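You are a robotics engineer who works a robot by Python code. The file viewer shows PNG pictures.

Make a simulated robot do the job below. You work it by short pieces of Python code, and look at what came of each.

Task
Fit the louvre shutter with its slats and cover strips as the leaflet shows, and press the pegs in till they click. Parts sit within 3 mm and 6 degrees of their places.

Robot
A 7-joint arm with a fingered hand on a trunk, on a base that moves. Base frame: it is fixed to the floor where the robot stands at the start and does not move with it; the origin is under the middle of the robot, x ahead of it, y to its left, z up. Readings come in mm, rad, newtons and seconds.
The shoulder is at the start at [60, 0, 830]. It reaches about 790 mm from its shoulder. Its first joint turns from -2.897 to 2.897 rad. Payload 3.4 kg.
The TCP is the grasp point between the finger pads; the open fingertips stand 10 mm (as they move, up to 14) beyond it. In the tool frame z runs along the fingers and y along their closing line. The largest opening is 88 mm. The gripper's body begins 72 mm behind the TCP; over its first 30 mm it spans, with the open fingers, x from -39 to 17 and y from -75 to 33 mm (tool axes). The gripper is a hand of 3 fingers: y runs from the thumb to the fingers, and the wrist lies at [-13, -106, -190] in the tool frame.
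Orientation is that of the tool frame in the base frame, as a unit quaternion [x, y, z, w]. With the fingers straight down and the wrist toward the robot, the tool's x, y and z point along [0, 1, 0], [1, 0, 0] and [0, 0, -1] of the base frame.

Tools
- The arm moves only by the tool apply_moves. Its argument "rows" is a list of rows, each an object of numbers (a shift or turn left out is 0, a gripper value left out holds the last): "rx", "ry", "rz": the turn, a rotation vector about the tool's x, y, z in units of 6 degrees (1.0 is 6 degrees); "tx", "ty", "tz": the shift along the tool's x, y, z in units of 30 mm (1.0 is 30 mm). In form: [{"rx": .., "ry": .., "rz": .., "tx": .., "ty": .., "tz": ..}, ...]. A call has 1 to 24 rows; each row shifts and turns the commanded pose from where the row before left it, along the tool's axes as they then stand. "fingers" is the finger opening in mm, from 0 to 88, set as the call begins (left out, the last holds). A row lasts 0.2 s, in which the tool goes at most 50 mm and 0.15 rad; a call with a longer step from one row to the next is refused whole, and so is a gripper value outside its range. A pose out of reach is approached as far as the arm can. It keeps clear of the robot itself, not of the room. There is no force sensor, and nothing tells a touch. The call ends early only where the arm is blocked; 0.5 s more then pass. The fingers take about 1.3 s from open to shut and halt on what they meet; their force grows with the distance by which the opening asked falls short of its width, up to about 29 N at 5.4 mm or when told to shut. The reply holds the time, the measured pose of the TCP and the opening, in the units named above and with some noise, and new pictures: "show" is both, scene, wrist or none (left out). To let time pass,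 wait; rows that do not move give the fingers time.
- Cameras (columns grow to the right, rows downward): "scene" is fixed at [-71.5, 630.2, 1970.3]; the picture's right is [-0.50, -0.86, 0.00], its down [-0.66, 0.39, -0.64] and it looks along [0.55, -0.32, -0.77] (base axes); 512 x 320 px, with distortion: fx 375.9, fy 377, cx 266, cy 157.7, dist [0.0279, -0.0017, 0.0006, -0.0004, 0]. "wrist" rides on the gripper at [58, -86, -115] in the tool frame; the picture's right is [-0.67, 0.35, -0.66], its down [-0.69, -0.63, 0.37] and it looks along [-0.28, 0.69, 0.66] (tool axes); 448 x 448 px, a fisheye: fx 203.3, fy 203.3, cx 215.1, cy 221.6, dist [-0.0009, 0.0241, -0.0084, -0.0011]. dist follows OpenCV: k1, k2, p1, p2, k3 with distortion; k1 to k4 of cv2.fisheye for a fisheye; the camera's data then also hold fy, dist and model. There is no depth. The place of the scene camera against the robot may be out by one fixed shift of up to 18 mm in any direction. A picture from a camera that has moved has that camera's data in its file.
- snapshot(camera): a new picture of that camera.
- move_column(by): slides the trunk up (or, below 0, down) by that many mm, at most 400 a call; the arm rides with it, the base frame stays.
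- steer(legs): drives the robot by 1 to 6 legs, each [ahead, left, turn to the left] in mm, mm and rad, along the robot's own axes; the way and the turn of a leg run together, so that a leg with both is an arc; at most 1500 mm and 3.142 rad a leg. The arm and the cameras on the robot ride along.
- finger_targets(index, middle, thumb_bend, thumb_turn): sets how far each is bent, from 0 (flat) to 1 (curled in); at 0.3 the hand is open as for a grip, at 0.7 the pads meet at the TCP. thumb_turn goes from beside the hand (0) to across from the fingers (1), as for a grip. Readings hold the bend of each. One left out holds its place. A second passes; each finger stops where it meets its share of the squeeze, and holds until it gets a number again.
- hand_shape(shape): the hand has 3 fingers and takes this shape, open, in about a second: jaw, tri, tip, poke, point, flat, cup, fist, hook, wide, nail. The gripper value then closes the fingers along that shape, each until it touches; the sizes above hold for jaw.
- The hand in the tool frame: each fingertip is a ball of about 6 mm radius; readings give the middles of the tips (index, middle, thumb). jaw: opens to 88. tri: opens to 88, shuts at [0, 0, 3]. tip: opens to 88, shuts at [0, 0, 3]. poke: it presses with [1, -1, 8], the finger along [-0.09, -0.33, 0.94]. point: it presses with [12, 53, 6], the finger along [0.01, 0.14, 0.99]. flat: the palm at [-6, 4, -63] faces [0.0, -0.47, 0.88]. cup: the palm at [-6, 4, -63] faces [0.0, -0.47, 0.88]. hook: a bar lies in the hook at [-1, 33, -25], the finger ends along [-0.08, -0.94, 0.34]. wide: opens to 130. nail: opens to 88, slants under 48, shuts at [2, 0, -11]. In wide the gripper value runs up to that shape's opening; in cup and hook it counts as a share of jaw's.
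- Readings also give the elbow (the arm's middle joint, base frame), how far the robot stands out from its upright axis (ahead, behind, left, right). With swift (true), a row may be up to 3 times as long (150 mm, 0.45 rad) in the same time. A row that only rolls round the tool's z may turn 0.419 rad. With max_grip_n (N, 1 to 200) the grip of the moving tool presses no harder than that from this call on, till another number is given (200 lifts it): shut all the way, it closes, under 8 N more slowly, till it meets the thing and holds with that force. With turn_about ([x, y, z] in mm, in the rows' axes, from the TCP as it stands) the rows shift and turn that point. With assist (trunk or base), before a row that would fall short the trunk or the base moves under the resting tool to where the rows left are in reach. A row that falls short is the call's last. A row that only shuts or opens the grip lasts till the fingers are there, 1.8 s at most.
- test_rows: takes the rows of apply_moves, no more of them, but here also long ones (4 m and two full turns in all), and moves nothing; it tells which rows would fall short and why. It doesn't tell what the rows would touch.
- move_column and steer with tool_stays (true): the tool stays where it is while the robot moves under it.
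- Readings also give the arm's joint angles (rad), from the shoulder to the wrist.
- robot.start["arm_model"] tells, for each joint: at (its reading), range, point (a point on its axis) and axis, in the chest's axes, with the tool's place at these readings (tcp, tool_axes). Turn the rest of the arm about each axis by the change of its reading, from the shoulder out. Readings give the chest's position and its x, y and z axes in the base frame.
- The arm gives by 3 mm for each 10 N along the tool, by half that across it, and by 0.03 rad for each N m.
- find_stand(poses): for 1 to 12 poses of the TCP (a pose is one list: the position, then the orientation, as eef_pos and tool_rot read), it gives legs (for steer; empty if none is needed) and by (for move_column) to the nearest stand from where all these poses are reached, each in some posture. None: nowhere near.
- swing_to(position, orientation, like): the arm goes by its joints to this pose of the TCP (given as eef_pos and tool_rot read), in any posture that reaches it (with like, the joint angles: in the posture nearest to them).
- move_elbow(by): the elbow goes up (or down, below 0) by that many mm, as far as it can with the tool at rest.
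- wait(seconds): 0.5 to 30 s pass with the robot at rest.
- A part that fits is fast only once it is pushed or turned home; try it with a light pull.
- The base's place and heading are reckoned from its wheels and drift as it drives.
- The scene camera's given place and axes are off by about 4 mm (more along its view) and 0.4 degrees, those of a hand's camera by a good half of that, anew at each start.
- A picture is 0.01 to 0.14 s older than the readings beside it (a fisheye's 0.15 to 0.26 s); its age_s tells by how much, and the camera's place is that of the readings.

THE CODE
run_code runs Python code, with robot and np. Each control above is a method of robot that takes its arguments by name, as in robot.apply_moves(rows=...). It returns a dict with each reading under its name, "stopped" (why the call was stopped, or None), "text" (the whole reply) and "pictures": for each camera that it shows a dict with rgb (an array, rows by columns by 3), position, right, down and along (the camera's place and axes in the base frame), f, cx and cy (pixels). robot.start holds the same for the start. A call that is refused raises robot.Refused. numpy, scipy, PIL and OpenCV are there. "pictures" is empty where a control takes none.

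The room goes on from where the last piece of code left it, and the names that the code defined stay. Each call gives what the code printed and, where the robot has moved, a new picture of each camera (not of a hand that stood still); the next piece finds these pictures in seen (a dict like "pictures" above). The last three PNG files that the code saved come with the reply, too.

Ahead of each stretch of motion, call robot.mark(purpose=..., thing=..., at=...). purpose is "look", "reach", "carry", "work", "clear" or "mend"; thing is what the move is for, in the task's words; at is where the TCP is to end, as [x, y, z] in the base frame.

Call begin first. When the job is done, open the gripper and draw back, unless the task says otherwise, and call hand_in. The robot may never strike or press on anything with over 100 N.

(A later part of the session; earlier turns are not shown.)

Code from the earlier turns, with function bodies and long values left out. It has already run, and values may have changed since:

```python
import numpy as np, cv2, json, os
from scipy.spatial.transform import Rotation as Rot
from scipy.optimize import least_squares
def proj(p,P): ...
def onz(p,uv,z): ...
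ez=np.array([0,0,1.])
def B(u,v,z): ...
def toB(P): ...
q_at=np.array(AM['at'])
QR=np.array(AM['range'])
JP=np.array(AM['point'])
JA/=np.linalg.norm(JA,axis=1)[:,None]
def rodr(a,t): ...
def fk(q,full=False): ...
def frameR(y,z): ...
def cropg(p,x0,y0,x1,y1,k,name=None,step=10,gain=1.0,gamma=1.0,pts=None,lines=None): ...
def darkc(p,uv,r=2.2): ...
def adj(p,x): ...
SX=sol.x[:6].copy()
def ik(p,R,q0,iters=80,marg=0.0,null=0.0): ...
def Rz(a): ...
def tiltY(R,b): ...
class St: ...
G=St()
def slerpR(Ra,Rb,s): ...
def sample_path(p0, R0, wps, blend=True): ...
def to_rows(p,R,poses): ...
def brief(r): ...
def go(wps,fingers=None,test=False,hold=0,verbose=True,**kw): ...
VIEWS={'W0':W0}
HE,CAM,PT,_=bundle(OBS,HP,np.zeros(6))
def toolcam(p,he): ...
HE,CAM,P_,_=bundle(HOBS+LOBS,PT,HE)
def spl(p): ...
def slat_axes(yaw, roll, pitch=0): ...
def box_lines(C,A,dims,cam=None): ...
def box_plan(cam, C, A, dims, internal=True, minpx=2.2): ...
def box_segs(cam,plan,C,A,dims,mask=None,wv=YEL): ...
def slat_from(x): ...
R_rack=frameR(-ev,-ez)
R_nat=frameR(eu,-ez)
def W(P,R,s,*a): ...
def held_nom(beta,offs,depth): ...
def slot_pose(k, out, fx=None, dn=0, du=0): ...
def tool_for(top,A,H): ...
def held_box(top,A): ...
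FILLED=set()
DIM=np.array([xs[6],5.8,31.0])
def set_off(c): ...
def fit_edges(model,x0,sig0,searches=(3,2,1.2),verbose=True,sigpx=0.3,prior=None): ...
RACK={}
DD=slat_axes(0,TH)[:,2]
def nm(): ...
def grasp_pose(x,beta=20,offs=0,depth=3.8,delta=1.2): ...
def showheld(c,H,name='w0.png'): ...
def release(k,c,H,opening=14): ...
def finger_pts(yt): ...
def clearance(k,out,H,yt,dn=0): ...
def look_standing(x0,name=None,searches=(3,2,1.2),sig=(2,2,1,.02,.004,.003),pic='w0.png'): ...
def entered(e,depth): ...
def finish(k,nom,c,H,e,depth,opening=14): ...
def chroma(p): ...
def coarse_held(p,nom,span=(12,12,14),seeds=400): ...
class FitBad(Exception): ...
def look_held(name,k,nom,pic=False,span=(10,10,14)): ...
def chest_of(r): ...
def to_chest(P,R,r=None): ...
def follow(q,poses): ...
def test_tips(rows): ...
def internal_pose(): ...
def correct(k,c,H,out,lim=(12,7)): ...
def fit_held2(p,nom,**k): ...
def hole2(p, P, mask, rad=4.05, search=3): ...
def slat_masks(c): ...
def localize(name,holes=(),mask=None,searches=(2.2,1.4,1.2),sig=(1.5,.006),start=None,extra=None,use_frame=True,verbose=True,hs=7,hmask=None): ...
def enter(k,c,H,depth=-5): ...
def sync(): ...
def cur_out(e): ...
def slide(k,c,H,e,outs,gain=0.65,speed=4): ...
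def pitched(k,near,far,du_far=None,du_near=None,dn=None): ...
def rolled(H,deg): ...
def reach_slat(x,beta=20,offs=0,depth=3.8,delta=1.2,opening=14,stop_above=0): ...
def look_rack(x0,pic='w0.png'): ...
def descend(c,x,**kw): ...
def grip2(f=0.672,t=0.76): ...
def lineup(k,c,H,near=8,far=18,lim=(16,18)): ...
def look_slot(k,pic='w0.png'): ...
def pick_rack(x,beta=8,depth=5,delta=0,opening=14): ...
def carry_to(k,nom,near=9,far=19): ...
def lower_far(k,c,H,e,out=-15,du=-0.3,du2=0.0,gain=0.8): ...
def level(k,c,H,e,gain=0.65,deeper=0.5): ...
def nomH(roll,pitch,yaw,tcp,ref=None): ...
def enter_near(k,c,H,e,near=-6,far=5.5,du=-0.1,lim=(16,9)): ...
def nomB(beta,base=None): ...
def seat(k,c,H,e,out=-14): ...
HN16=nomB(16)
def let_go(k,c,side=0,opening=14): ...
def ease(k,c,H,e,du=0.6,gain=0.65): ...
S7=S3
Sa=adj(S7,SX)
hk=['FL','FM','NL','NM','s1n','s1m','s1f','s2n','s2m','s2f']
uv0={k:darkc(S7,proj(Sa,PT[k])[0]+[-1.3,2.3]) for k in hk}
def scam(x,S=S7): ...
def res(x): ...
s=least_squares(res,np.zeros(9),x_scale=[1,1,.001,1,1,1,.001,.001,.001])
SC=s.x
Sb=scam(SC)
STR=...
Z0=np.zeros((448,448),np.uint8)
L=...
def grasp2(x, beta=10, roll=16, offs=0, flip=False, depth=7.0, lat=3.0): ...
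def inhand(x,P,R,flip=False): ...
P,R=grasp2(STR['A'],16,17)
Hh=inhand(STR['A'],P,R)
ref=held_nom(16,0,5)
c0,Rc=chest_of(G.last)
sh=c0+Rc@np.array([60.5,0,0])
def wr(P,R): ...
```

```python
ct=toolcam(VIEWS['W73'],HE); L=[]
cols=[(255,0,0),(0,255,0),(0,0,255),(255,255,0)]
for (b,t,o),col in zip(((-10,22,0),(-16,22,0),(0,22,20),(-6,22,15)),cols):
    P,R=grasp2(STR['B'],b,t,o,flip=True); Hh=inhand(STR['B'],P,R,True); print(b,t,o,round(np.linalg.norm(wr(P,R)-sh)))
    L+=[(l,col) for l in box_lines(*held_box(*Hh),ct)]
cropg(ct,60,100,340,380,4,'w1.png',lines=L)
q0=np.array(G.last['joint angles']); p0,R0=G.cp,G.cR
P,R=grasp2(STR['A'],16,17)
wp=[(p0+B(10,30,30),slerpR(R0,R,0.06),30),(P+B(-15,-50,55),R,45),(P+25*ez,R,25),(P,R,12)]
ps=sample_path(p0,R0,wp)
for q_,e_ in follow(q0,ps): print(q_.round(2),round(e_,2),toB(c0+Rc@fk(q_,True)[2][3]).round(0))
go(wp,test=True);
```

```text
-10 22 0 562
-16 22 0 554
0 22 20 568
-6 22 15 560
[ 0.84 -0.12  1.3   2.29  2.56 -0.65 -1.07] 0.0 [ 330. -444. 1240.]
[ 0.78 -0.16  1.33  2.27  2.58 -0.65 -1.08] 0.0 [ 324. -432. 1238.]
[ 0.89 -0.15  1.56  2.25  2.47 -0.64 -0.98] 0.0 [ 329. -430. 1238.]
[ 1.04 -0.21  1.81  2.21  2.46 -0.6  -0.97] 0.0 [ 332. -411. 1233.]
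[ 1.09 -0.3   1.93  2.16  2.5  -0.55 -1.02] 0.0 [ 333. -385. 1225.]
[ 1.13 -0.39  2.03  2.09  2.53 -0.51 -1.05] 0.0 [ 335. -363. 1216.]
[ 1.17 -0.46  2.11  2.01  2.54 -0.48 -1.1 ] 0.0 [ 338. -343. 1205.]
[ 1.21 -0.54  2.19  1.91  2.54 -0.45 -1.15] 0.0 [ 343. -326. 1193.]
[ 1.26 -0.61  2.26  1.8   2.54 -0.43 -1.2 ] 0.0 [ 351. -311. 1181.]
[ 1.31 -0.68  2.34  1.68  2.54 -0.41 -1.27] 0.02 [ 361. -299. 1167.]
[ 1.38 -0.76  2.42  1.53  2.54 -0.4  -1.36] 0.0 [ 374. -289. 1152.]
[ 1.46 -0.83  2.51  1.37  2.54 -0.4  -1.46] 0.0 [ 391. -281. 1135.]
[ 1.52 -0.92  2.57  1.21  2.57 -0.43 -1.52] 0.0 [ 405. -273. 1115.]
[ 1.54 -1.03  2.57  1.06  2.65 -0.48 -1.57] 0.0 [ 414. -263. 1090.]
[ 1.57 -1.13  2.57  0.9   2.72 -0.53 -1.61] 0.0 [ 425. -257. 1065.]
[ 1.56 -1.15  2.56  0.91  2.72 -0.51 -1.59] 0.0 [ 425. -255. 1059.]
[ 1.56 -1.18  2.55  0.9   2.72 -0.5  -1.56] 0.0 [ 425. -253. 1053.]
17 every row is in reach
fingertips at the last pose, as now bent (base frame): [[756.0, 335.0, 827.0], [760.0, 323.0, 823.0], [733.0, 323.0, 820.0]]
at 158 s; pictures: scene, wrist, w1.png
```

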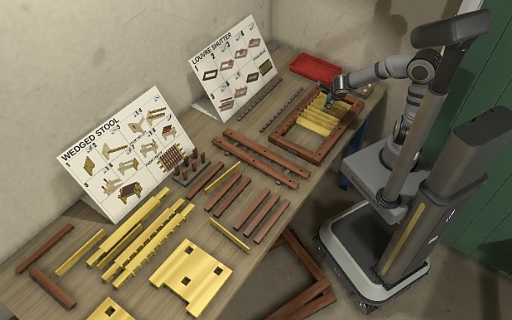

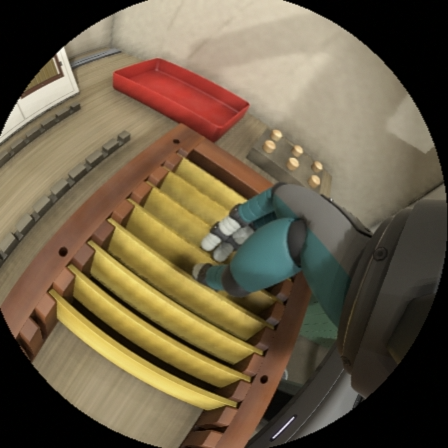

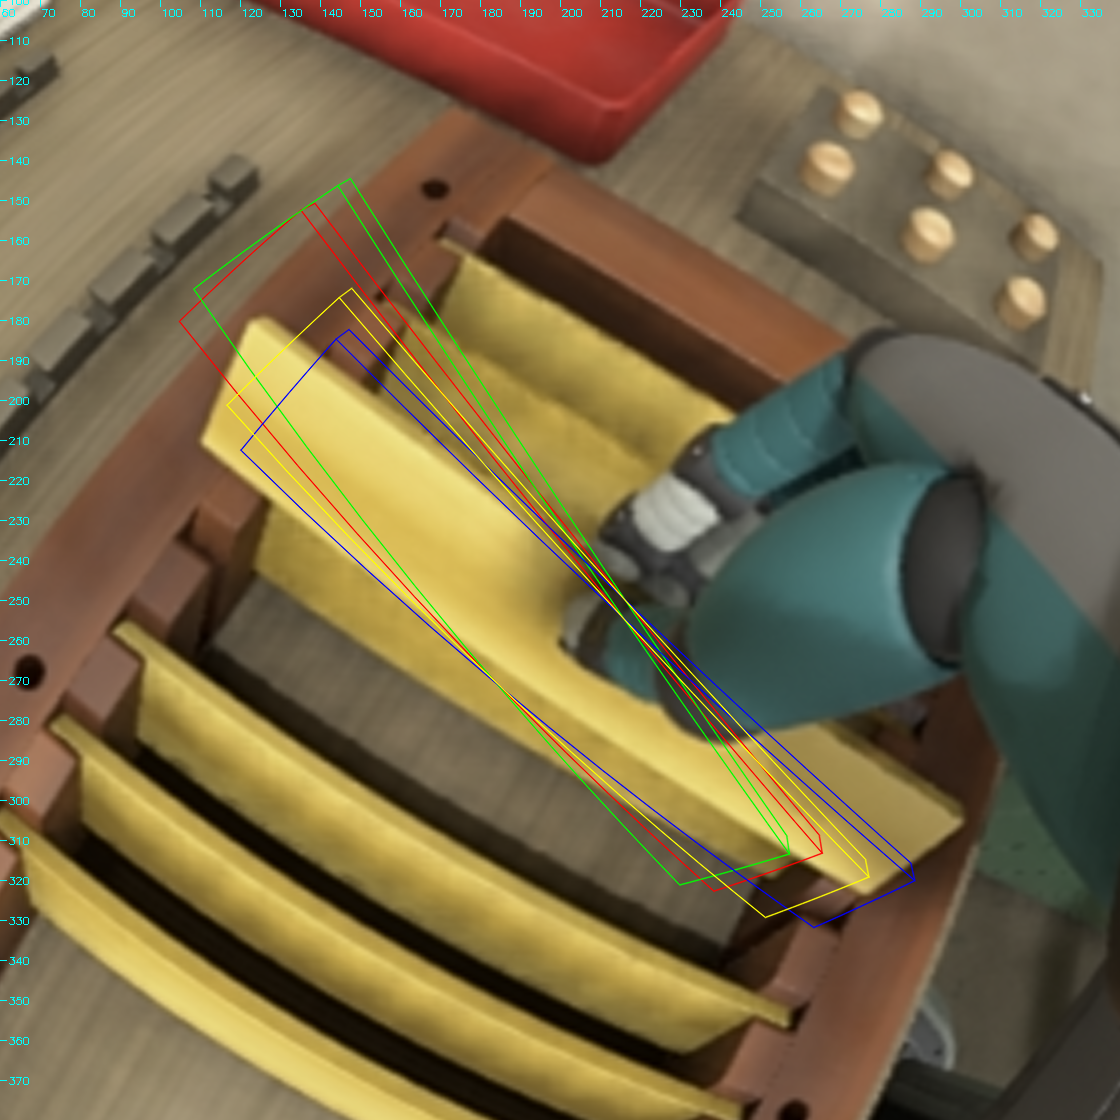

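```python
def test_path(poses):
    rows=to_rows(G.cp,G.cR,poses); r=robot.test_rows(rows=rows); print(len(rows),r['text']); return r
PA,RA=grasp2(STR['A'],16,17); HA=inhand(STR['A'],PA,RA)
PB,RB=grasp2(STR['B'],-12,22,5,flip=True); HB=inhand(STR['B'],PB,RB,True)
P12,R12=tool_for(*slot_pose(12,-14),HA); P11,R11=tool_for(*slot_pose(11,-14),HB)
Rm=rodr(ez,np.radians(90))@R12
Rm2=rodr(ez,np.radians(90))@R11
poses=[(G.cp+40*ez,G.cR),(PA+50*ez,RA),(PA,RA),(PA+60*ez,RA),(P12+45*ez,R12),(P12,R12),(P12+45*ez,R12),((P12+PB)/2+60*ez,slerpR(Rm,rodr(ez,np.radians(-90))@RB,0.5)),(PB+50*ez,RB),(PB,RB),(PB+60*ez,RB),((P11+PB)/2+60*ez,slerpR(Rm2,rodr(ez,np.radians(-90))@RB,0.5)),(P11+45*ez,R11),(P11,R11)]
test_path(poses[:7]); test_path(poses[:10]); test_path(poses);
```

```text
7 every row is in reach
fingertips at the last pose, as now bent (base frame): [[761.0, -48.0, 883.0], [748.0, -51.0, 880.0], [746.0, -27.0, 892.0]]
10 would fall short: row 9, 10 (row 9: joint 7 at its end (1 is at the shoulder); short by 11.0 mm and 0.07 rad; another posture of the arm reaches the last pose; with assist the robot looks for a place from which the rows are in reach)
fingertips at the last pose, as now bent (base frame): [[513.0, 425.0, 826.0], [527.0, 428.0, 829.0], [526.0, 402.0, 819.0]]
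14 would fall short: row 9, 10, 11 (row 9: joint 7 at its end (1 is at the shoulder); short by 11.0 mm and 0.07 rad; another posture of the arm reaches the last pose; with assist the robot looks for a place from which the rows are in reach)
fingertips at the last pose, as now bent (base frame): [[775.0, -71.0, 837.0], [763.0, -76.0, 840.0], [761.0, -49.0, 846.0]]
at 158 s; pictures: scene, wrist
```

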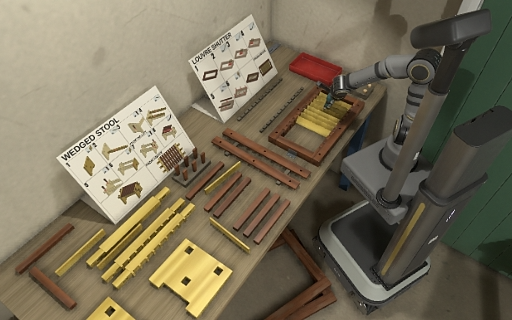

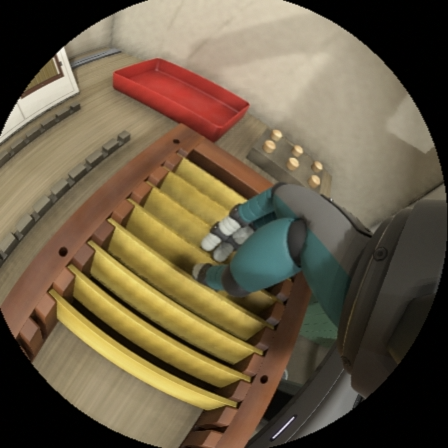

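```python
print(np.round(JA,2),np.round(JP,1),q_at)
q0=np.array(G.last['joint angles'])
Pl=G.cp+B(0,5,45); ql=follow(q0,sample_path(G.cp,G.cR,[(Pl,G.cR,15)]))[-1][0]; print('lifted',ql.round(2))
rng=np.random.default_rng(0); sols=[]
for i in range(150):
    q=rng.uniform(QR[:,0],QR[:,1]); q,e_=ik(*to_chest(PA+45*ez,RA),q,iters=70,marg=0.15)
    if e_<0.1: sols.append(q)
def jpath(qa,qb,n=12):
    T=[];E=[];Rr=[]
    for s in np.linspace(0,1,n):
        p_,R_,pts,_=fk(qa+s*(qb-qa),True); T.append(toB(c0+Rc@p_)); E.append(toB(c0+Rc@pts[3])); Rr.append(Rc@R_)
    rot=sum(np.linalg.norm(Rot.from_matrix(Rr[i+1]@Rr[i].T).as_rotvec()) for i in range(n-1))
    return np.array(T),np.array(E),rot
out=[]
for q in sols:
    T,E,rot=jpath(ql,q); out.append((np.linalg.norm(np.diff(T,axis=0),axis=1).sum(),rot,T[:,2].min(),q,E[-1]))
for o in sorted(out,key=lambda o:o[0])[:40]: print(round(o[0]),round(o[1],2),round(o[2]),o[3].round(2),o[4].round(0))
```

```text
[[-0.    0.   -1.  ]
 [ 0.88  0.48 -0.  ]
 [ 0.17 -0.31  0.94]
 [ 0.98  0.15 -0.13]
 [ 0.2  -0.71  0.68]
 [ 0.63  0.62  0.47]
 [ 0.6   0.   -0.8 ]] [[  60.4    0.  -153.2]
 [  60.5    0.     0.3]
 [  73.9  -24.    73.4]
 [ 108.2 -112.3  232.9]
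 [ 127.4 -159.1  325.1]
 [ 168.7 -308.7  468.3]
 [ 210.8 -308.7  412.4]] [ 1.06675  0.35901 -0.37891  0.48189  0.87336  2.00922 -0.89867]
lifted [ 0.74 -0.22  1.11  2.26  2.78 -0.7  -1.28]
619 1.53 870 [-0.93  1.2   0.92  0.9   1.27 -1.02 -1.36] [ 512. -331. 1055.]
619 1.53 870 [-0.95  1.17  0.85  0.9   1.33 -0.99 -1.35] [ 508. -329. 1060.]
619 1.53 870 [-0.92  1.21  0.96  0.9   1.24 -1.03 -1.37] [ 513. -333. 1052.]
619 1.53 870 [-0.97  1.15  0.8   0.9   1.38 -0.97 -1.35] [ 505. -326. 1063.]
619 1.53 870 [-0.98  1.15  0.78  0.9   1.4  -0.96 -1.35] [ 504. -326. 1064.]
619 1.53 870 [-1.    1.13  0.72  0.9   1.45 -0.94 -1.34] [ 501. -323. 1068.]
619 1.53 870 [-1.    1.13  0.71  0.9   1.45 -0.93 -1.34] [ 500. -323. 1068.]
621 1.54 870 [-1.06  1.09  0.56  0.9   1.58 -0.88 -1.34] [ 492. -316. 1075.]
622 1.54 870 [-1.08  1.08  0.52  0.9   1.61 -0.87 -1.34] [ 489. -315. 1076.]
622 1.54 870 [-0.87  1.3   1.16  0.9   1.07 -1.11 -1.41] [ 522. -339. 1037.]
625 1.56 870 [-1.19  1.04  0.27  0.9   1.83 -0.78 -1.36] [ 474. -302. 1083.]
627 1.56 870 [-0.85  1.36  1.28  0.9   0.96 -1.15 -1.44] [ 526. -341. 1026.]
630 1.6 870 [-1.32  1.03 -0.01  0.9   2.09 -0.69 -1.41] [ 457. -288. 1086.]
630 1.6 870 [-1.32  1.03 -0.01  0.9   2.09 -0.69 -1.41] [ 457. -288. 1086.]
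633 1.63 870 [-1.38  1.03 -0.15  0.9   2.23 -0.65 -1.45] [ 449. -282. 1085.]
633 1.63 870 [-1.39  1.03 -0.16  0.9   2.24 -0.65 -1.46] [ 448. -281. 1085.]
634 1.64 870 [-1.41  1.04 -0.22  0.9   2.31 -0.63 -1.48] [ 444. -278. 1084.]
642 1.73 865 [-1.56  1.09 -0.55  0.9   2.71 -0.56 -1.64] [ 426. -262. 1075.]
642 1.73 865 [-1.56  1.09 -0.55  0.9   2.71 -0.56 -1.64] [ 426. -262. 1075.]
642 1.73 865 [-1.56  1.09 -0.55  0.9   2.71 -0.56 -1.64] [ 426. -262. 1075.]
642 1.73 865 [-1.56  1.09 -0.55  0.9   2.71 -0.56 -1.64] [ 426. -262. 1075.]
652 1.66 870 [-0.82  1.51  1.58  0.9   0.69 -1.25 -1.53] [ 532. -344.  996.]
784 2.58 869 [-1.4   1.03 -0.2   0.9  -0.85  0.64  1.67] [ 446. -279. 1084.]
784 2.58 869 [-1.4   1.03 -0.19  0.9  -0.86  0.64  1.67] [ 446. -279. 1084.]
784 2.58 869 [-1.4   1.03 -0.19  0.9  -0.86  0.64  1.67] [ 446. -279. 1084.]
784 2.58 869 [-1.4   1.03 -0.18  0.9  -0.87  0.64  1.68] [ 447. -280. 1084.]
784 2.59 869 [-1.39  1.03 -0.17  0.9  -0.88  0.64  1.68] [ 447. -281. 1085.]
784 2.59 869 [-1.39  1.03 -0.17  0.9  -0.89  0.65  1.68] [ 447. -281. 1085.]
784 2.6 870 [-1.38  1.03 -0.14  0.9  -0.92  0.65  1.69] [ 449. -282. 1085.]
784 2.56 868 [-1.43  1.04 -0.25  0.9  -0.79  0.62  1.65] [ 442. -276. 1083.]
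784 2.62 870 [-1.36  1.03 -0.09  0.9  -0.97  0.67  1.71] [ 452. -284. 1085.]
784 2.51 867 [-1.48  1.05 -0.36  0.9  -0.67  0.6   1.6 ] [ 436. -271. 1081.]
785 2.42 864 [-1.58  1.1  -0.59  0.9  -0.36  0.56  1.47] [ 423. -260. 1073.]
788 2.79 870 [-1.16  1.05  0.33  0.9  -1.37  0.8   1.79] [ 478. -305. 1082.]
788 2.34 862 [-1.65  1.15 -0.79  0.9  -0.08  0.54  1.33] [ 412. -250. 1064.]
789 2.33 862 [-1.66  1.16 -0.82  0.9  -0.02  0.54  1.31] [ 411. -249. 1062.]
790 2.82 870 [-1.13  1.06  0.4   0.9  -1.43  0.82  1.8 ] [ 482. -309. 1080.]
793 2.3 861 [-1.7   1.2  -0.93  0.9   0.15  0.54  1.22] [ 406. -244. 1054.]
800 2.27 870 [-0.91  1.8   2.16  0.9   0.16 -1.35 -1.77] [ 520. -330.  940.]
804 2.99 870 [-0.99  1.14  0.75  0.9  -1.72  0.95  1.8 ] [ 503. -325. 1066.]
at 158 s; pictures: none, as the robot has not moved
```

```python
PhA=PA+50*ez
qA,e_=ik(*to_chest(PhA,RA),[-1.5,1.05,-0.4,0.9,-0.6,0.6,1.6]); print(qA.round(2),e_)
for s in np.linspace(0,1,13):
    p_,R_,pts,_=fk(ql+s*(qA-ql),True); Pw=c0+Rc@p_; Rw=Rc@R_
    print(toB(Pw).round(0),'z',toB(Rw[:,2]).round(2),'cam',toB(Pw+Rw@[58,-86,-115]).round(0),'wrist',toB(c0+Rc@pts[5]).round(0),'elbow',toB(c0+Rc@pts[3]).round(0))
f=follow(qA,sample_path(PhA,RA,[(PA,RA,25),(PA+60*ez,RA,30),(P12+45*ez,R12,45),(P12,R12,25),(P12+45*ez,R12,25),(poses[7][0],poses[7][1],45),(PB+50*ez,RB,45),(PB,RB,25)]))
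for q_,e_ in f[::3]+f[-1:]: print(q_.round(2),round(e_,2),toB(c0+Rc@fk(q_,True)[2][3]).round(0))
```

```text
[-1.49  1.05 -0.4   0.89 -0.61  0.6   1.57] 2.0190508082494336e-05
[ 667. -536.  904.] z [ 0.31  0.2  -0.93] cam [ 683. -476. 1046.] wrist [ 592. -471. 1097.] elbow [ 316. -423. 1237.]
[ 735. -522.  953.] z [ 0.5   0.22 -0.84] cam [ 711. -459. 1092.] wrist [ 610. -461. 1121.] elbow [ 322. -449. 1241.]
[ 794. -496.  998.] z [ 0.64  0.29 -0.71] cam [ 735. -440. 1130.] wrist [ 631. -453. 1136.] elbow [ 337. -470. 1241.]
[ 842. -458. 1034.] z [ 0.71  0.41 -0.57] cam [ 755. -417. 1156.] wrist [ 654. -443. 1143.] elbow [ 359. -484. 1237.]
[ 878. -410. 1056.] z [ 0.7   0.54 -0.47] cam [ 773. -389. 1167.] wrist [ 679. -428. 1142.] elbow [ 385. -489. 1230.]
[ 901. -353. 1060.] z [ 0.63  0.66 -0.41] cam [ 788. -354. 1165.] wrist [ 703. -406. 1133.] elbow [ 413. -485. 1219.]
[ 911. -290. 1046.] z [ 0.51  0.76 -0.41] cam [ 799. -310. 1151.] wrist [ 725. -376. 1119.] elbow [ 439. -470. 1206.]
[ 907. -226. 1016.] z [ 0.36  0.81 -0.46] cam [ 804. -259. 1127.] wrist [ 740. -338. 1101.] elbow [ 461. -446. 1189.]
[ 892. -169.  975.] z [ 0.22  0.79 -0.57] cam [ 801. -202. 1095.] wrist [ 748. -292. 1082.] elbow [ 475. -415. 1171.]
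[ 871. -122.  929.] z [ 0.11  0.71 -0.7 ] cam [ 789. -144. 1059.] wrist [ 745. -239. 1063.] elbow [ 480. -379. 1151.]
[850. -85. 891.] z [ 0.08  0.56 -0.83] cam [ 768.  -85. 1023.] wrist [ 729. -180. 1045.] elbow [ 474. -341. 1129.]
[831. -51. 870.] z [ 0.14  0.39 -0.91] cam [737. -28. 992.] wrist [ 699. -118. 1030.] elbow [ 459. -303. 1106.]
[811. -10. 875.] z [ 0.31  0.24 -0.92] cam [696.  29. 971.] wrist [ 651.  -55. 1016.] elbow [ 434. -270. 1082.]
[-1.51  1.09 -0.42  0.9  -0.62  0.56  1.62] 0.0 [ 434. -265. 1071.]
[-1.49  1.04 -0.39  0.89 -0.61  0.61  1.55] 0.01 [ 434. -272. 1085.]
[-1.64  0.79 -0.52  1.32 -0.58  0.68  1.88] 0.01 [ 394. -289. 1143.]
[-1.71  0.58 -0.6   1.61 -0.51  0.78  2.1 ] 0.0 [ 372. -320. 1182.]
[-1.72  0.38 -0.68  1.83 -0.42  0.89  2.26] 0.0 [ 359. -363. 1211.]
[-1.69  0.18 -0.77  2.02 -0.35  0.99  2.39] 0.01 [ 349. -416. 1232.]
[-1.68  0.21 -0.77  2.04 -0.33  0.93  2.39] 0.0 [ 352. -407. 1229.]
[-1.75  0.22 -0.71  1.98 -0.41  0.97  2.27] 0.0 [ 347. -400. 1228.]
[-1.79  0.3  -0.63  1.89 -0.48  0.93  2.06] 0.0 [ 346. -377. 1220.]
[-1.8   0.39 -0.54  1.77 -0.52  0.87  1.81] 0.0 [ 348. -354. 1209.]
[-1.76  0.49 -0.44  1.61 -0.54  0.82  1.51] 0.0 [ 355. -332. 1195.]
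[-1.75  0.55 -0.37  1.55 -0.62  0.62  1.31] 0.0 [ 357. -319. 1185.]
[-1.71  0.63 -0.3   1.48 -0.7   0.36  1.13] 0.01 [ 367. -306. 1171.]
[-1.5   0.75 -0.05  1.32 -0.75  0.17  0.79] 0.0 [ 403. -298. 1147.]
[-1.14  1.07  0.65  0.96 -0.84  0.24  0.09] 0.0 [ 475. -302. 1081.]
[-1.12  1.34  0.89  0.75 -0.86  0.27 -0.27] 0.01 [ 487. -289. 1018.]
[-1.12  1.34  0.89  0.75 -0.86  0.27 -0.27] 0.01 [ 487. -289. 1018.]
at 158 s; pictures: none, as the robot has not moved
```

```python
q12=follow(q0,sample_path(G.cp,G.cR,[(G.cp+40*ez,G.cR,20),(P12+55*ez,R12,30)]))[-1][0]; print(q12.round(2))
for qs in ([-0.3,0.25,1.0,2.05,2.0,-1.1,-0.6],[0.8,-0.2,1.6,2.05,2.7,-0.9,-0.9]):
  qs,_=ik(*to_chest(P12+55*ez,R12),qs); print('start',qs.round(2))
  out=[]
  for i in range(60):
    q=rng.uniform(QR[:,0],QR[:,1]); q,e_=ik(*to_chest(PB+50*ez,RB),q,iters=70,marg=0.2)
    if e_<0.1:
        T,E,rot=jpath(qs,q); out.append((np.linalg.norm(np.diff(T,axis=0),axis=1).sum(),rot,T[:,2].min(),T[:,2].max(),q,E[-1]))
  for o in sorted(out,key=lambda o:o[0])[:8]: print(round(o[0]),round(o[1],2),round(o[2]),round(o[3]),o[4].round(2),o[5].round(0))
print(np.linalg.norm(PB-P12))
```

```text
[ 1.2  -0.2   2.1   2.01  2.86 -1.   -0.82]
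start [-0.06  0.18  0.97  2.01  2.51 -1.12 -0.54]
552 3.57 876 936 [-1.18  1.2   0.71  0.74  2.66 -0.32  2.7 ] [ 475. -287. 1050.]
552 3.57 876 936 [-1.18  1.2   0.71  0.74  2.66 -0.32  2.7 ] [ 475. -287. 1050.]
552 3.57 876 936 [-1.18  1.2   0.71  0.74  2.66 -0.32  2.7 ] [ 475. -287. 1050.]
552 3.57 876 936 [-1.18  1.2   0.71  0.74  2.66 -0.32  2.7 ] [ 475. -287. 1050.]
552 3.57 876 936 [-1.18  1.2   0.71  0.74  2.66 -0.32  2.7 ] [ 475. -287. 1050.]
553 3.57 876 936 [-1.17  1.2   0.73  0.74  2.63 -0.32  2.71] [ 475. -287. 1049.]
553 3.57 875 937 [-1.17  1.21  0.74  0.74  2.61 -0.32  2.73] [ 476. -288. 1049.]
553 3.58 876 939 [-1.16  1.21  0.77  0.74  2.56 -0.32  2.75] [ 477. -289. 1048.]
start [ 1.2  -0.2   2.09  2.01  2.86 -1.   -0.82]
739 3.13 876 1041 [ 1.42 -1.22  2.35  0.74  1.64  0.57 -1.3 ] [ 398. -238. 1047.]
739 3.13 876 1041 [ 1.42 -1.22  2.35  0.74  1.64  0.57 -1.3 ] [ 398. -238. 1047.]
741 3.13 875 1042 [ 1.42 -1.22  2.34  0.75  1.65  0.58 -1.3 ] [ 397. -238. 1046.]
805 3.97 876 1155 [-1.18  1.2   0.71  0.74  2.66 -0.32  2.7 ] [ 475. -287. 1050.]
805 3.97 876 1156 [-1.18  1.2   0.71  0.74  2.66 -0.32  2.7 ] [ 475. -287. 1050.]
806 3.97 876 1156 [-1.18  1.2   0.72  0.74  2.65 -0.32  2.71] [ 475. -287. 1050.]
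811 3.99 876 1160 [-1.16  1.22  0.78  0.74  2.55 -0.33  2.76] [ 478. -289. 1047.]
813 3.99 876 1161 [-1.15  1.22  0.8   0.74  2.51 -0.33  2.77] [ 478. -289. 1046.]
506.31246086391815
at 158 s; pictures: none, as the robot has not moved
```

```python
PA,RA=grasp2(STR['A'],16,17,lat=1.5)
robot.mark(purpose='reach',thing='slat',at=PA.tolist())
sync(); G.off=np.zeros(3); G.offR=np.eye(3); p0,R0=G.cp.copy(),G.cR.copy()
wp=[(p0+B(8,25,26),slerpR(R0,RA,0.05),26),(PA+B(-10,-40,52),RA,45),(PA+28*ez,RA,22)]
r=go(wp,hold=3); assert not G.bad
c,x=look_standing(STR['A'],searches=(4,2.5,1.5,1.2),sig=(3,3,1.5,.02,.004,.003))
```

```text
t=162.0 pos=[746.7 325.6 853.8] B=[814.5 -11.2 853.8] w=12.6 q=[-0.937, 1.22, 0.888, 0.892, 1.269, -0.993, -1.333] elbow=[602.0, -89.0, 1050.2] stop=None err [ 2.  -1.   0.3] [-0.001 -0.001 -0.004]
n 102 med|r| 0.10 x [812.942 -11.855 833.276   1.44    0.002  -0.001] sd [0.163 0.196 0.151 0.002 0.003 0.003]
shift [-1.121 -1.424  0.786 -0.007  0.002 -0.001]
at 162 s; pictures: scene, wrist, w0.png
```

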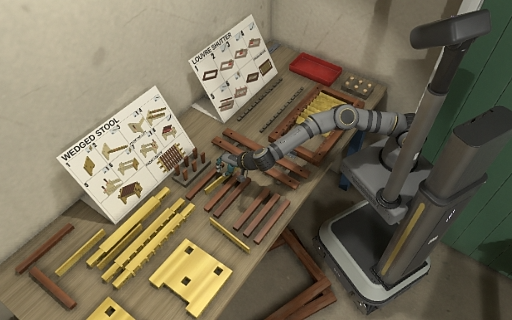

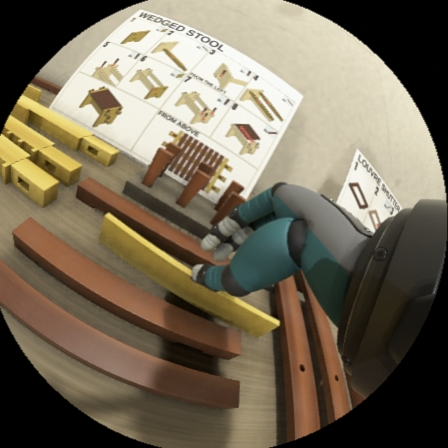

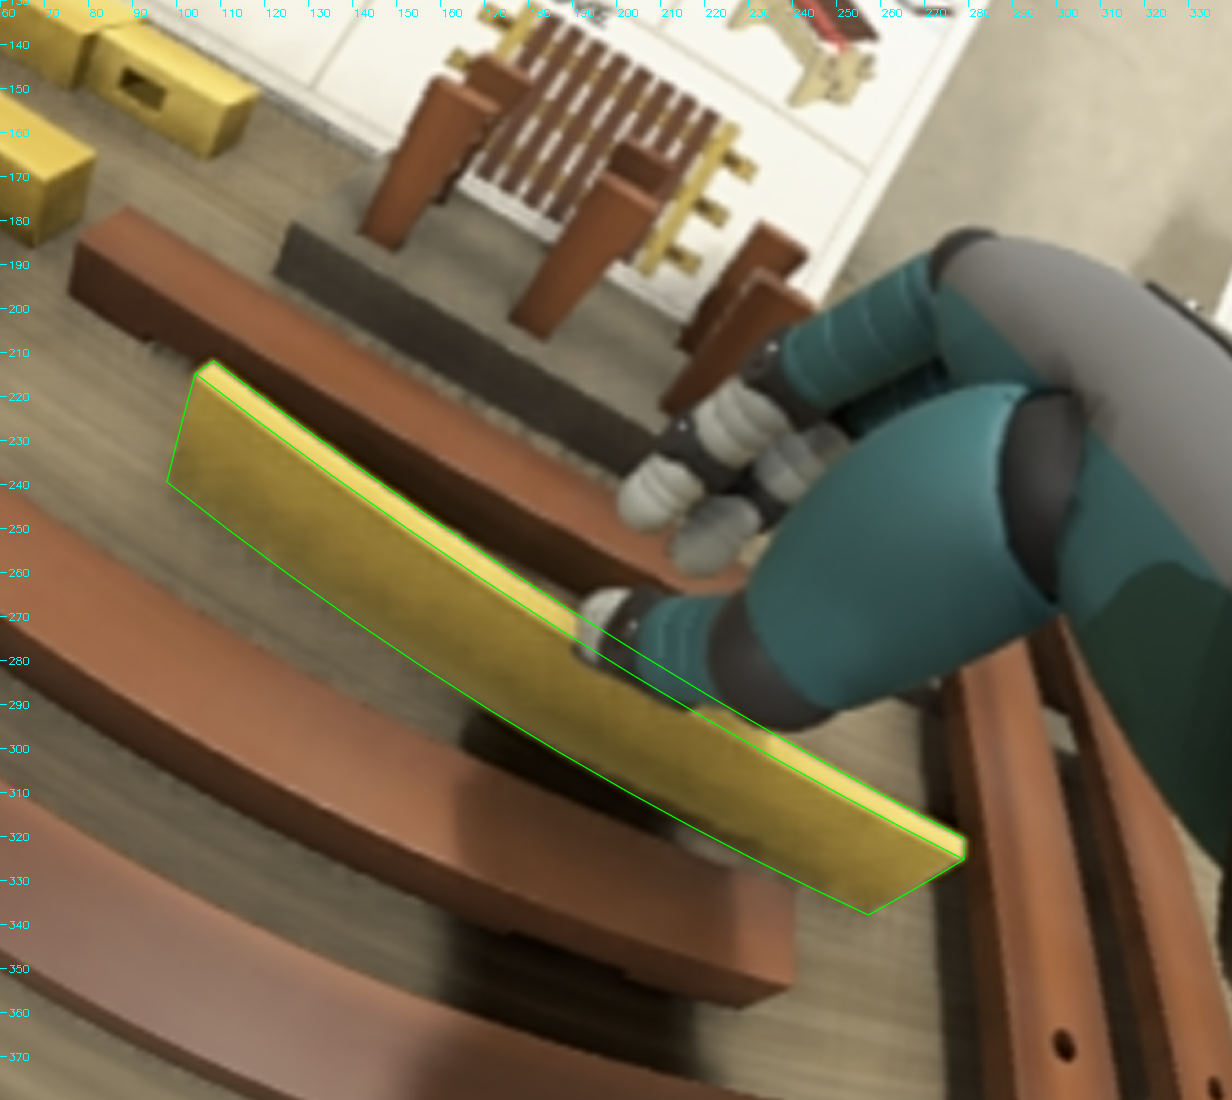

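```python
def grasp_nom(x,nom,flip=False,lat=2.0):
    A=slat_axes(x[3]+(np.pi if flip else 0),0); top=B(*x[:3]); P,R=tool_for(top,A,nom)
    return P+(lat-(P-top)@A[:,1])*A[:,1],R
def take(c,x,nom,flip=False):
    sync(); set_off(c); P,R=grasp_nom(x,nom,flip); robot.mark(purpose='reach',thing='slat',at=P.tolist())
    a=np.degrees(np.linalg.norm(Rot.from_matrix(R@c['tR2'].T).as_rotvec())); print('move',toB(P-c['tp2']).round(1),round(a,1)); assert a<8 and np.linalg.norm(P-c['tp2'])<45
    go([W(P+17*ez,R,10,0.06),W(P,R,9)],hold=1,max_grip_n=10); assert not G.bad
    r=grip2(0.675,0.75); t=np.array(r['fingertips']); assert 10<0.5*(t[0,1]+t[1,1])-t[2,1]<17
STR['A']=x[:4].copy(); G.ref=held_nom(16,0,5)
take(c,x,HN16)
def carry2(k,nom,mid=(),near=11,far=21,lift=55):
    Ph,Rh=tool_for(*pitched(k,near,far,du_near=2.5),nom)
    robot.mark(purpose='carry',thing='slat',at=tool_for(*slot_pose(k,-14),nom)[0].tolist())
    p0,R0=G.cp.copy(),G.cR.copy(); G.off=B(0.2,-0.2,0.0); G.offR=np.eye(3)
    via=Ph+14*DD+10*ez
    return go([(p0+10*ez,R0,10),(p0+lift*ez,R0,24),*mid,W(via,Rh,45),W(Ph,Rh,11)],hold=3)
r=carry2(12,HN16)
c,H,e=look_held(nm(),12,HN16); print(G.last['bend']); showheld(c,H)
```

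```text
move [ -3.7  -2.4 -27.8] 2.8
t=163.2 pos=[742.7 323.4 824.8] B=[810.  -11.6 824.8] w=12.6 q=[-0.899, 1.22, 0.846, 1.009, 1.182, -0.927, -1.206] elbow=[612.7, -96.3, 1046.8] stop=None err [ 1.1  1.1 -0.9] [-0.002 -0.004 -0.002]
grip 164.4 [0.62, 0.66, 0.74, 1.0] [[4.6, 13.9, 4.3], [-11.1, 11.2, 2.8], [2.3, -0.7, 0.3]]
t=168.5 pos=[755.7 -52.3 870.1] B=[ 666.9 -359.2  870.1] w=0.6 q=[0.29, 0.436, 1.388, 2.142, 2.114, -1.169, -0.22] elbow=[592.7, -309.9, 1213.0] stop=None err [ 0.4  0.6 -0.6] [-0.003 -0.002 -0.005]
held n 132 med 0.10 p90 0.20 tcp in slat [-1.61  4.79 -9.98] roll,pitch,yaw [21.38  1.42 -9.24]
loc W79 n 213 med 0.20 ['NL', 'NR', 'FL', 'FM', 'FR'] [ 0.02 -0.49  0.17  0.17 -0.25  0.06 -0.09  0.14 -0.03  0.06] d [-0.53 -0.95  0.13] [ 0.2  1.9 -0.9] sd [0.1  0.07 0.08]
lower edge (du,dn,out): near [ 4.06 11.8  12.79] far [ 2.36 -9.75 24.96] roll,pitch,yaw [ 3.51 -4.06 -6.71]
tips [[4.8, 13.0, 3.7], [-9.9, 9.6, 2.7], [2.3, -0.7, 0.3]]
[0.62, 0.66, 0.73, 1.0]
at 169 s; pictures: scene, wrist, w0.png
```

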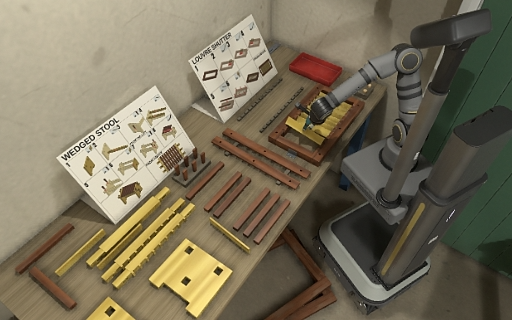

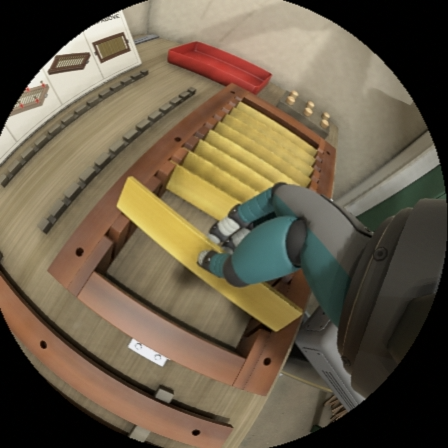

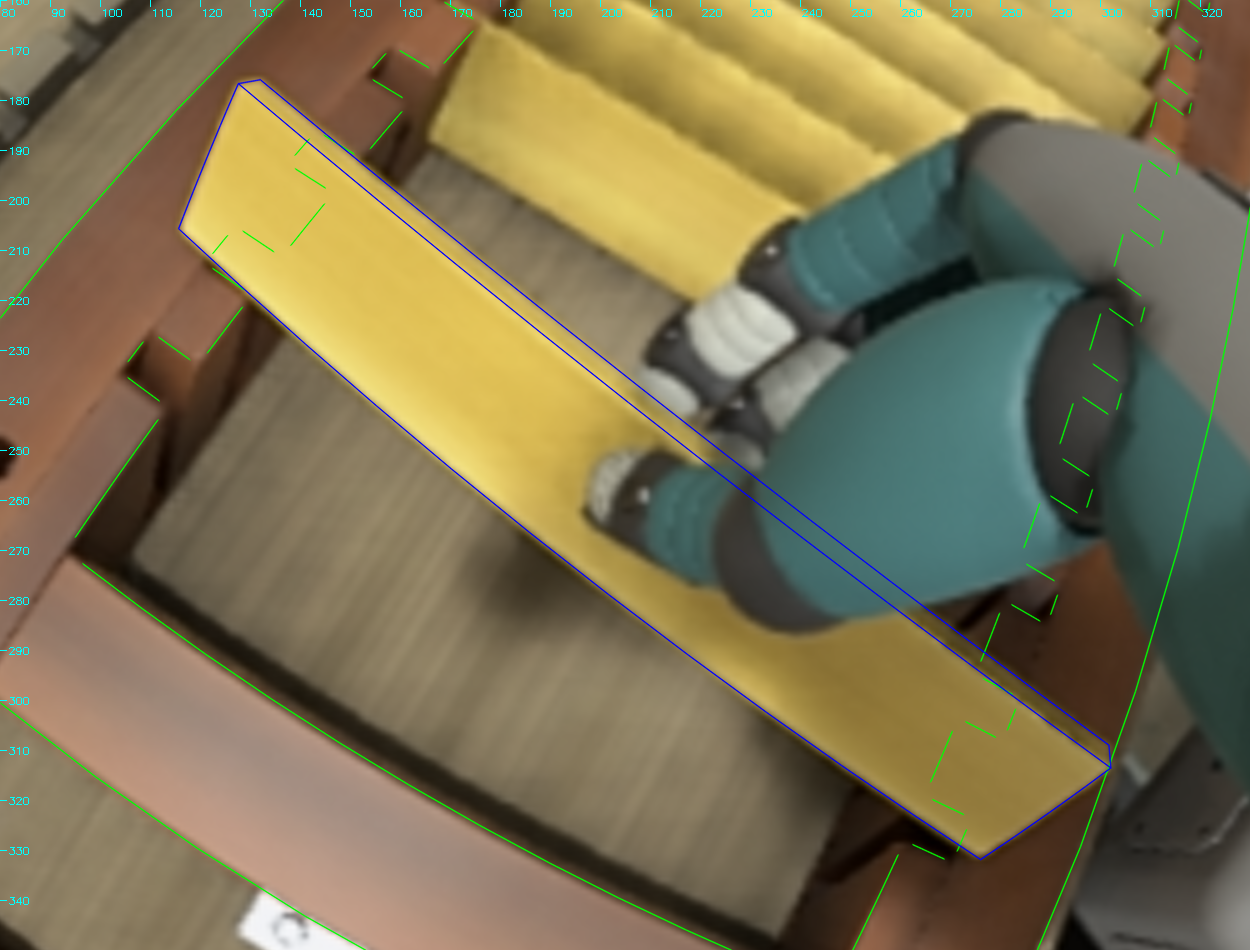

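```python
c,H,e=enter_near(12,c,H,e,du=0.0); showheld(c,H,'w2.png'); print(brief(G.last))
```

```text
held n 132 med 0.10 p90 0.20 tcp in slat [-1.57  4.8  -9.99] roll,pitch,yaw [21.59  1.44 -9.35]
loc W80 n 214 med 0.20 ['NL', 'FL', 'FM'] [-0.07 -0.18 -0.38  0.09 -0.05  0.11] d [ 0.04  0.31 -0.25] [ 1.3  2.3 -0.3] sd [0.11 0.06 0.08]
lower edge (du,dn,out): near [ 0.28  0.75 -5.79] far [-0.08  0.54  5.56] roll,pitch,yaw [ 0.54 -3.59 -0.05]
tips [[4.8, 13.0, 3.7], [-9.9, 9.6, 2.7], [2.3, -0.7, 0.3]]
t=170.8 pos=[749.3 -44.4 855.4] B=[ 664.3 -349.4  855.4] w=0.6 q=[0.175, 0.435, 1.318, 2.203, 1.984, -1.136, -0.141] elbow=[594.5, -297.3, 1214.7] stop=None
at 171 s; pictures: scene, wrist, w2.png
```

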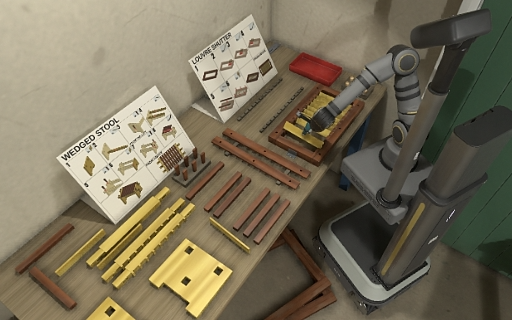

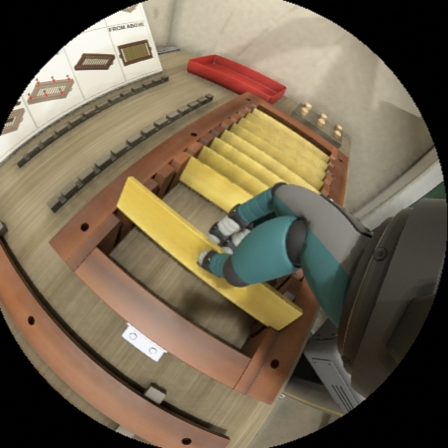

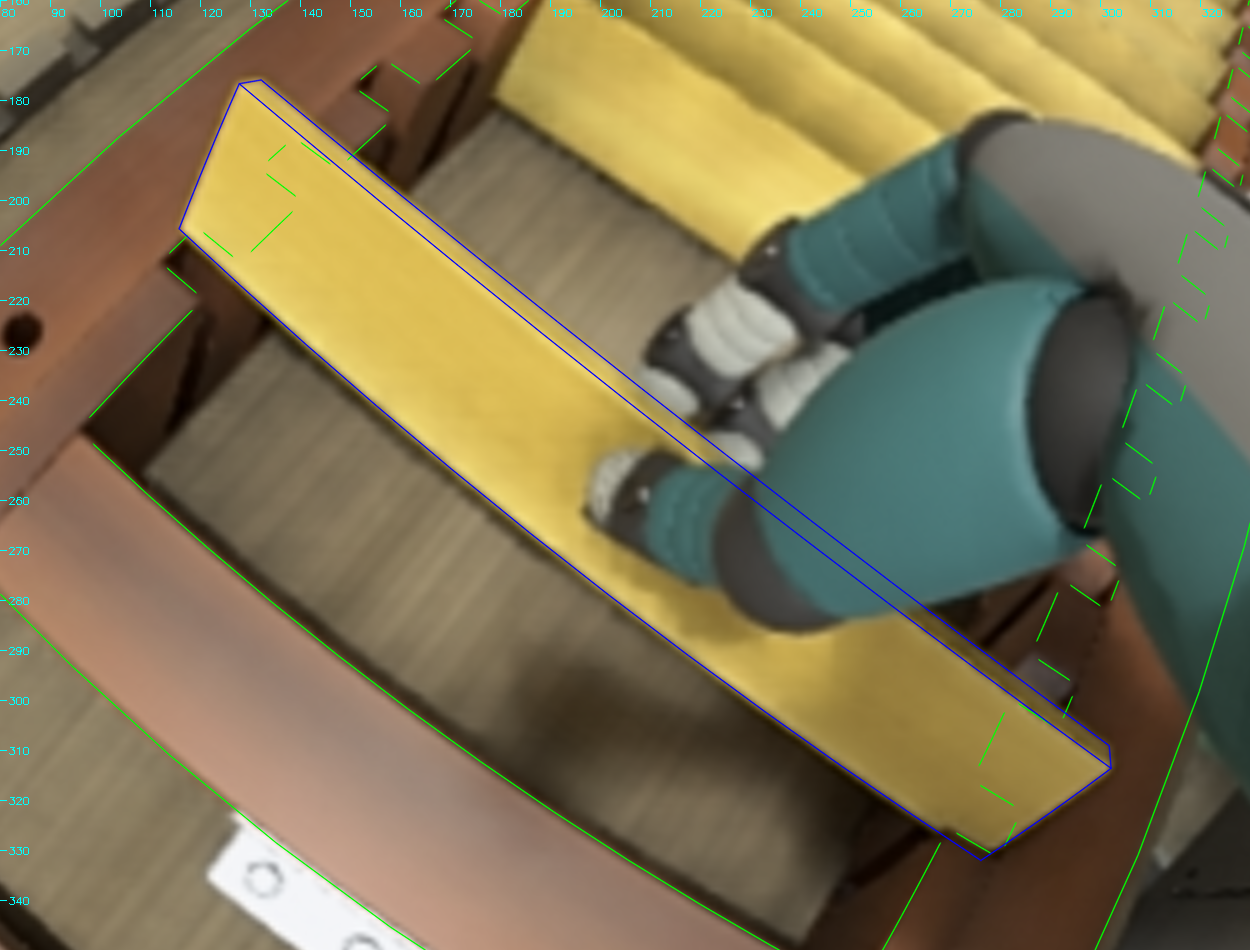

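```python
c,H,e=lower_far(12,c,H,e,out=-14,du=0.05,du2=0.15,gain=0.7); showheld(c,H,'w1.png'); o=e[0]
if max(o['near'][2],o['far'][2])<-9 and abs(o['near'][2]-o['far'][2])<6.6: c,x=let_go(12,c); print(FILLED)
```

```text
held n 121 med 0.10 p90 0.20 tcp in slat [ -1.66   4.75 -10.02] roll,pitch,yaw [21.55  1.45 -9.44]
loc W81 n 219 med 0.22 ['NL', 'FL', 'FM'] [-0.05 -0.17 -0.43  0.05 -0.03  0.07] d [ 0.08 -1.25 -0.43] [-0.5  1.4 -0.8] sd [0.1  0.06 0.08]
lower edge (du,dn,out): near [  0.26   0.86 -14.48] far [  0.26   0.25 -14.1 ] roll,pitch,yaw [ 0.13 -0.12 -0.19]
tips [[5.1, 14.1, 4.1], [-9.9, 9.6, 2.7], [2.3, -0.7, 0.3]]
loc W82 n 195 med 0.20 ['NL', 'FL', 'FM', 'FR'] [-0.01 -0.41 -0.37  0.15 -0.14  0.08  0.23  0.13] d [-0.63 -0.02 -0.12] [ 1.   0.7 -1.7] sd [0.12 0.07 0.09]
slot 12 n 64 med 0.20 out near -35.0 far -34.6 dn 0.03
{1, 2, 3, 4, 5, 6, 7, 8, 12}
at 174 s; pictures: scene, wrist, w1.png, w0.png
```

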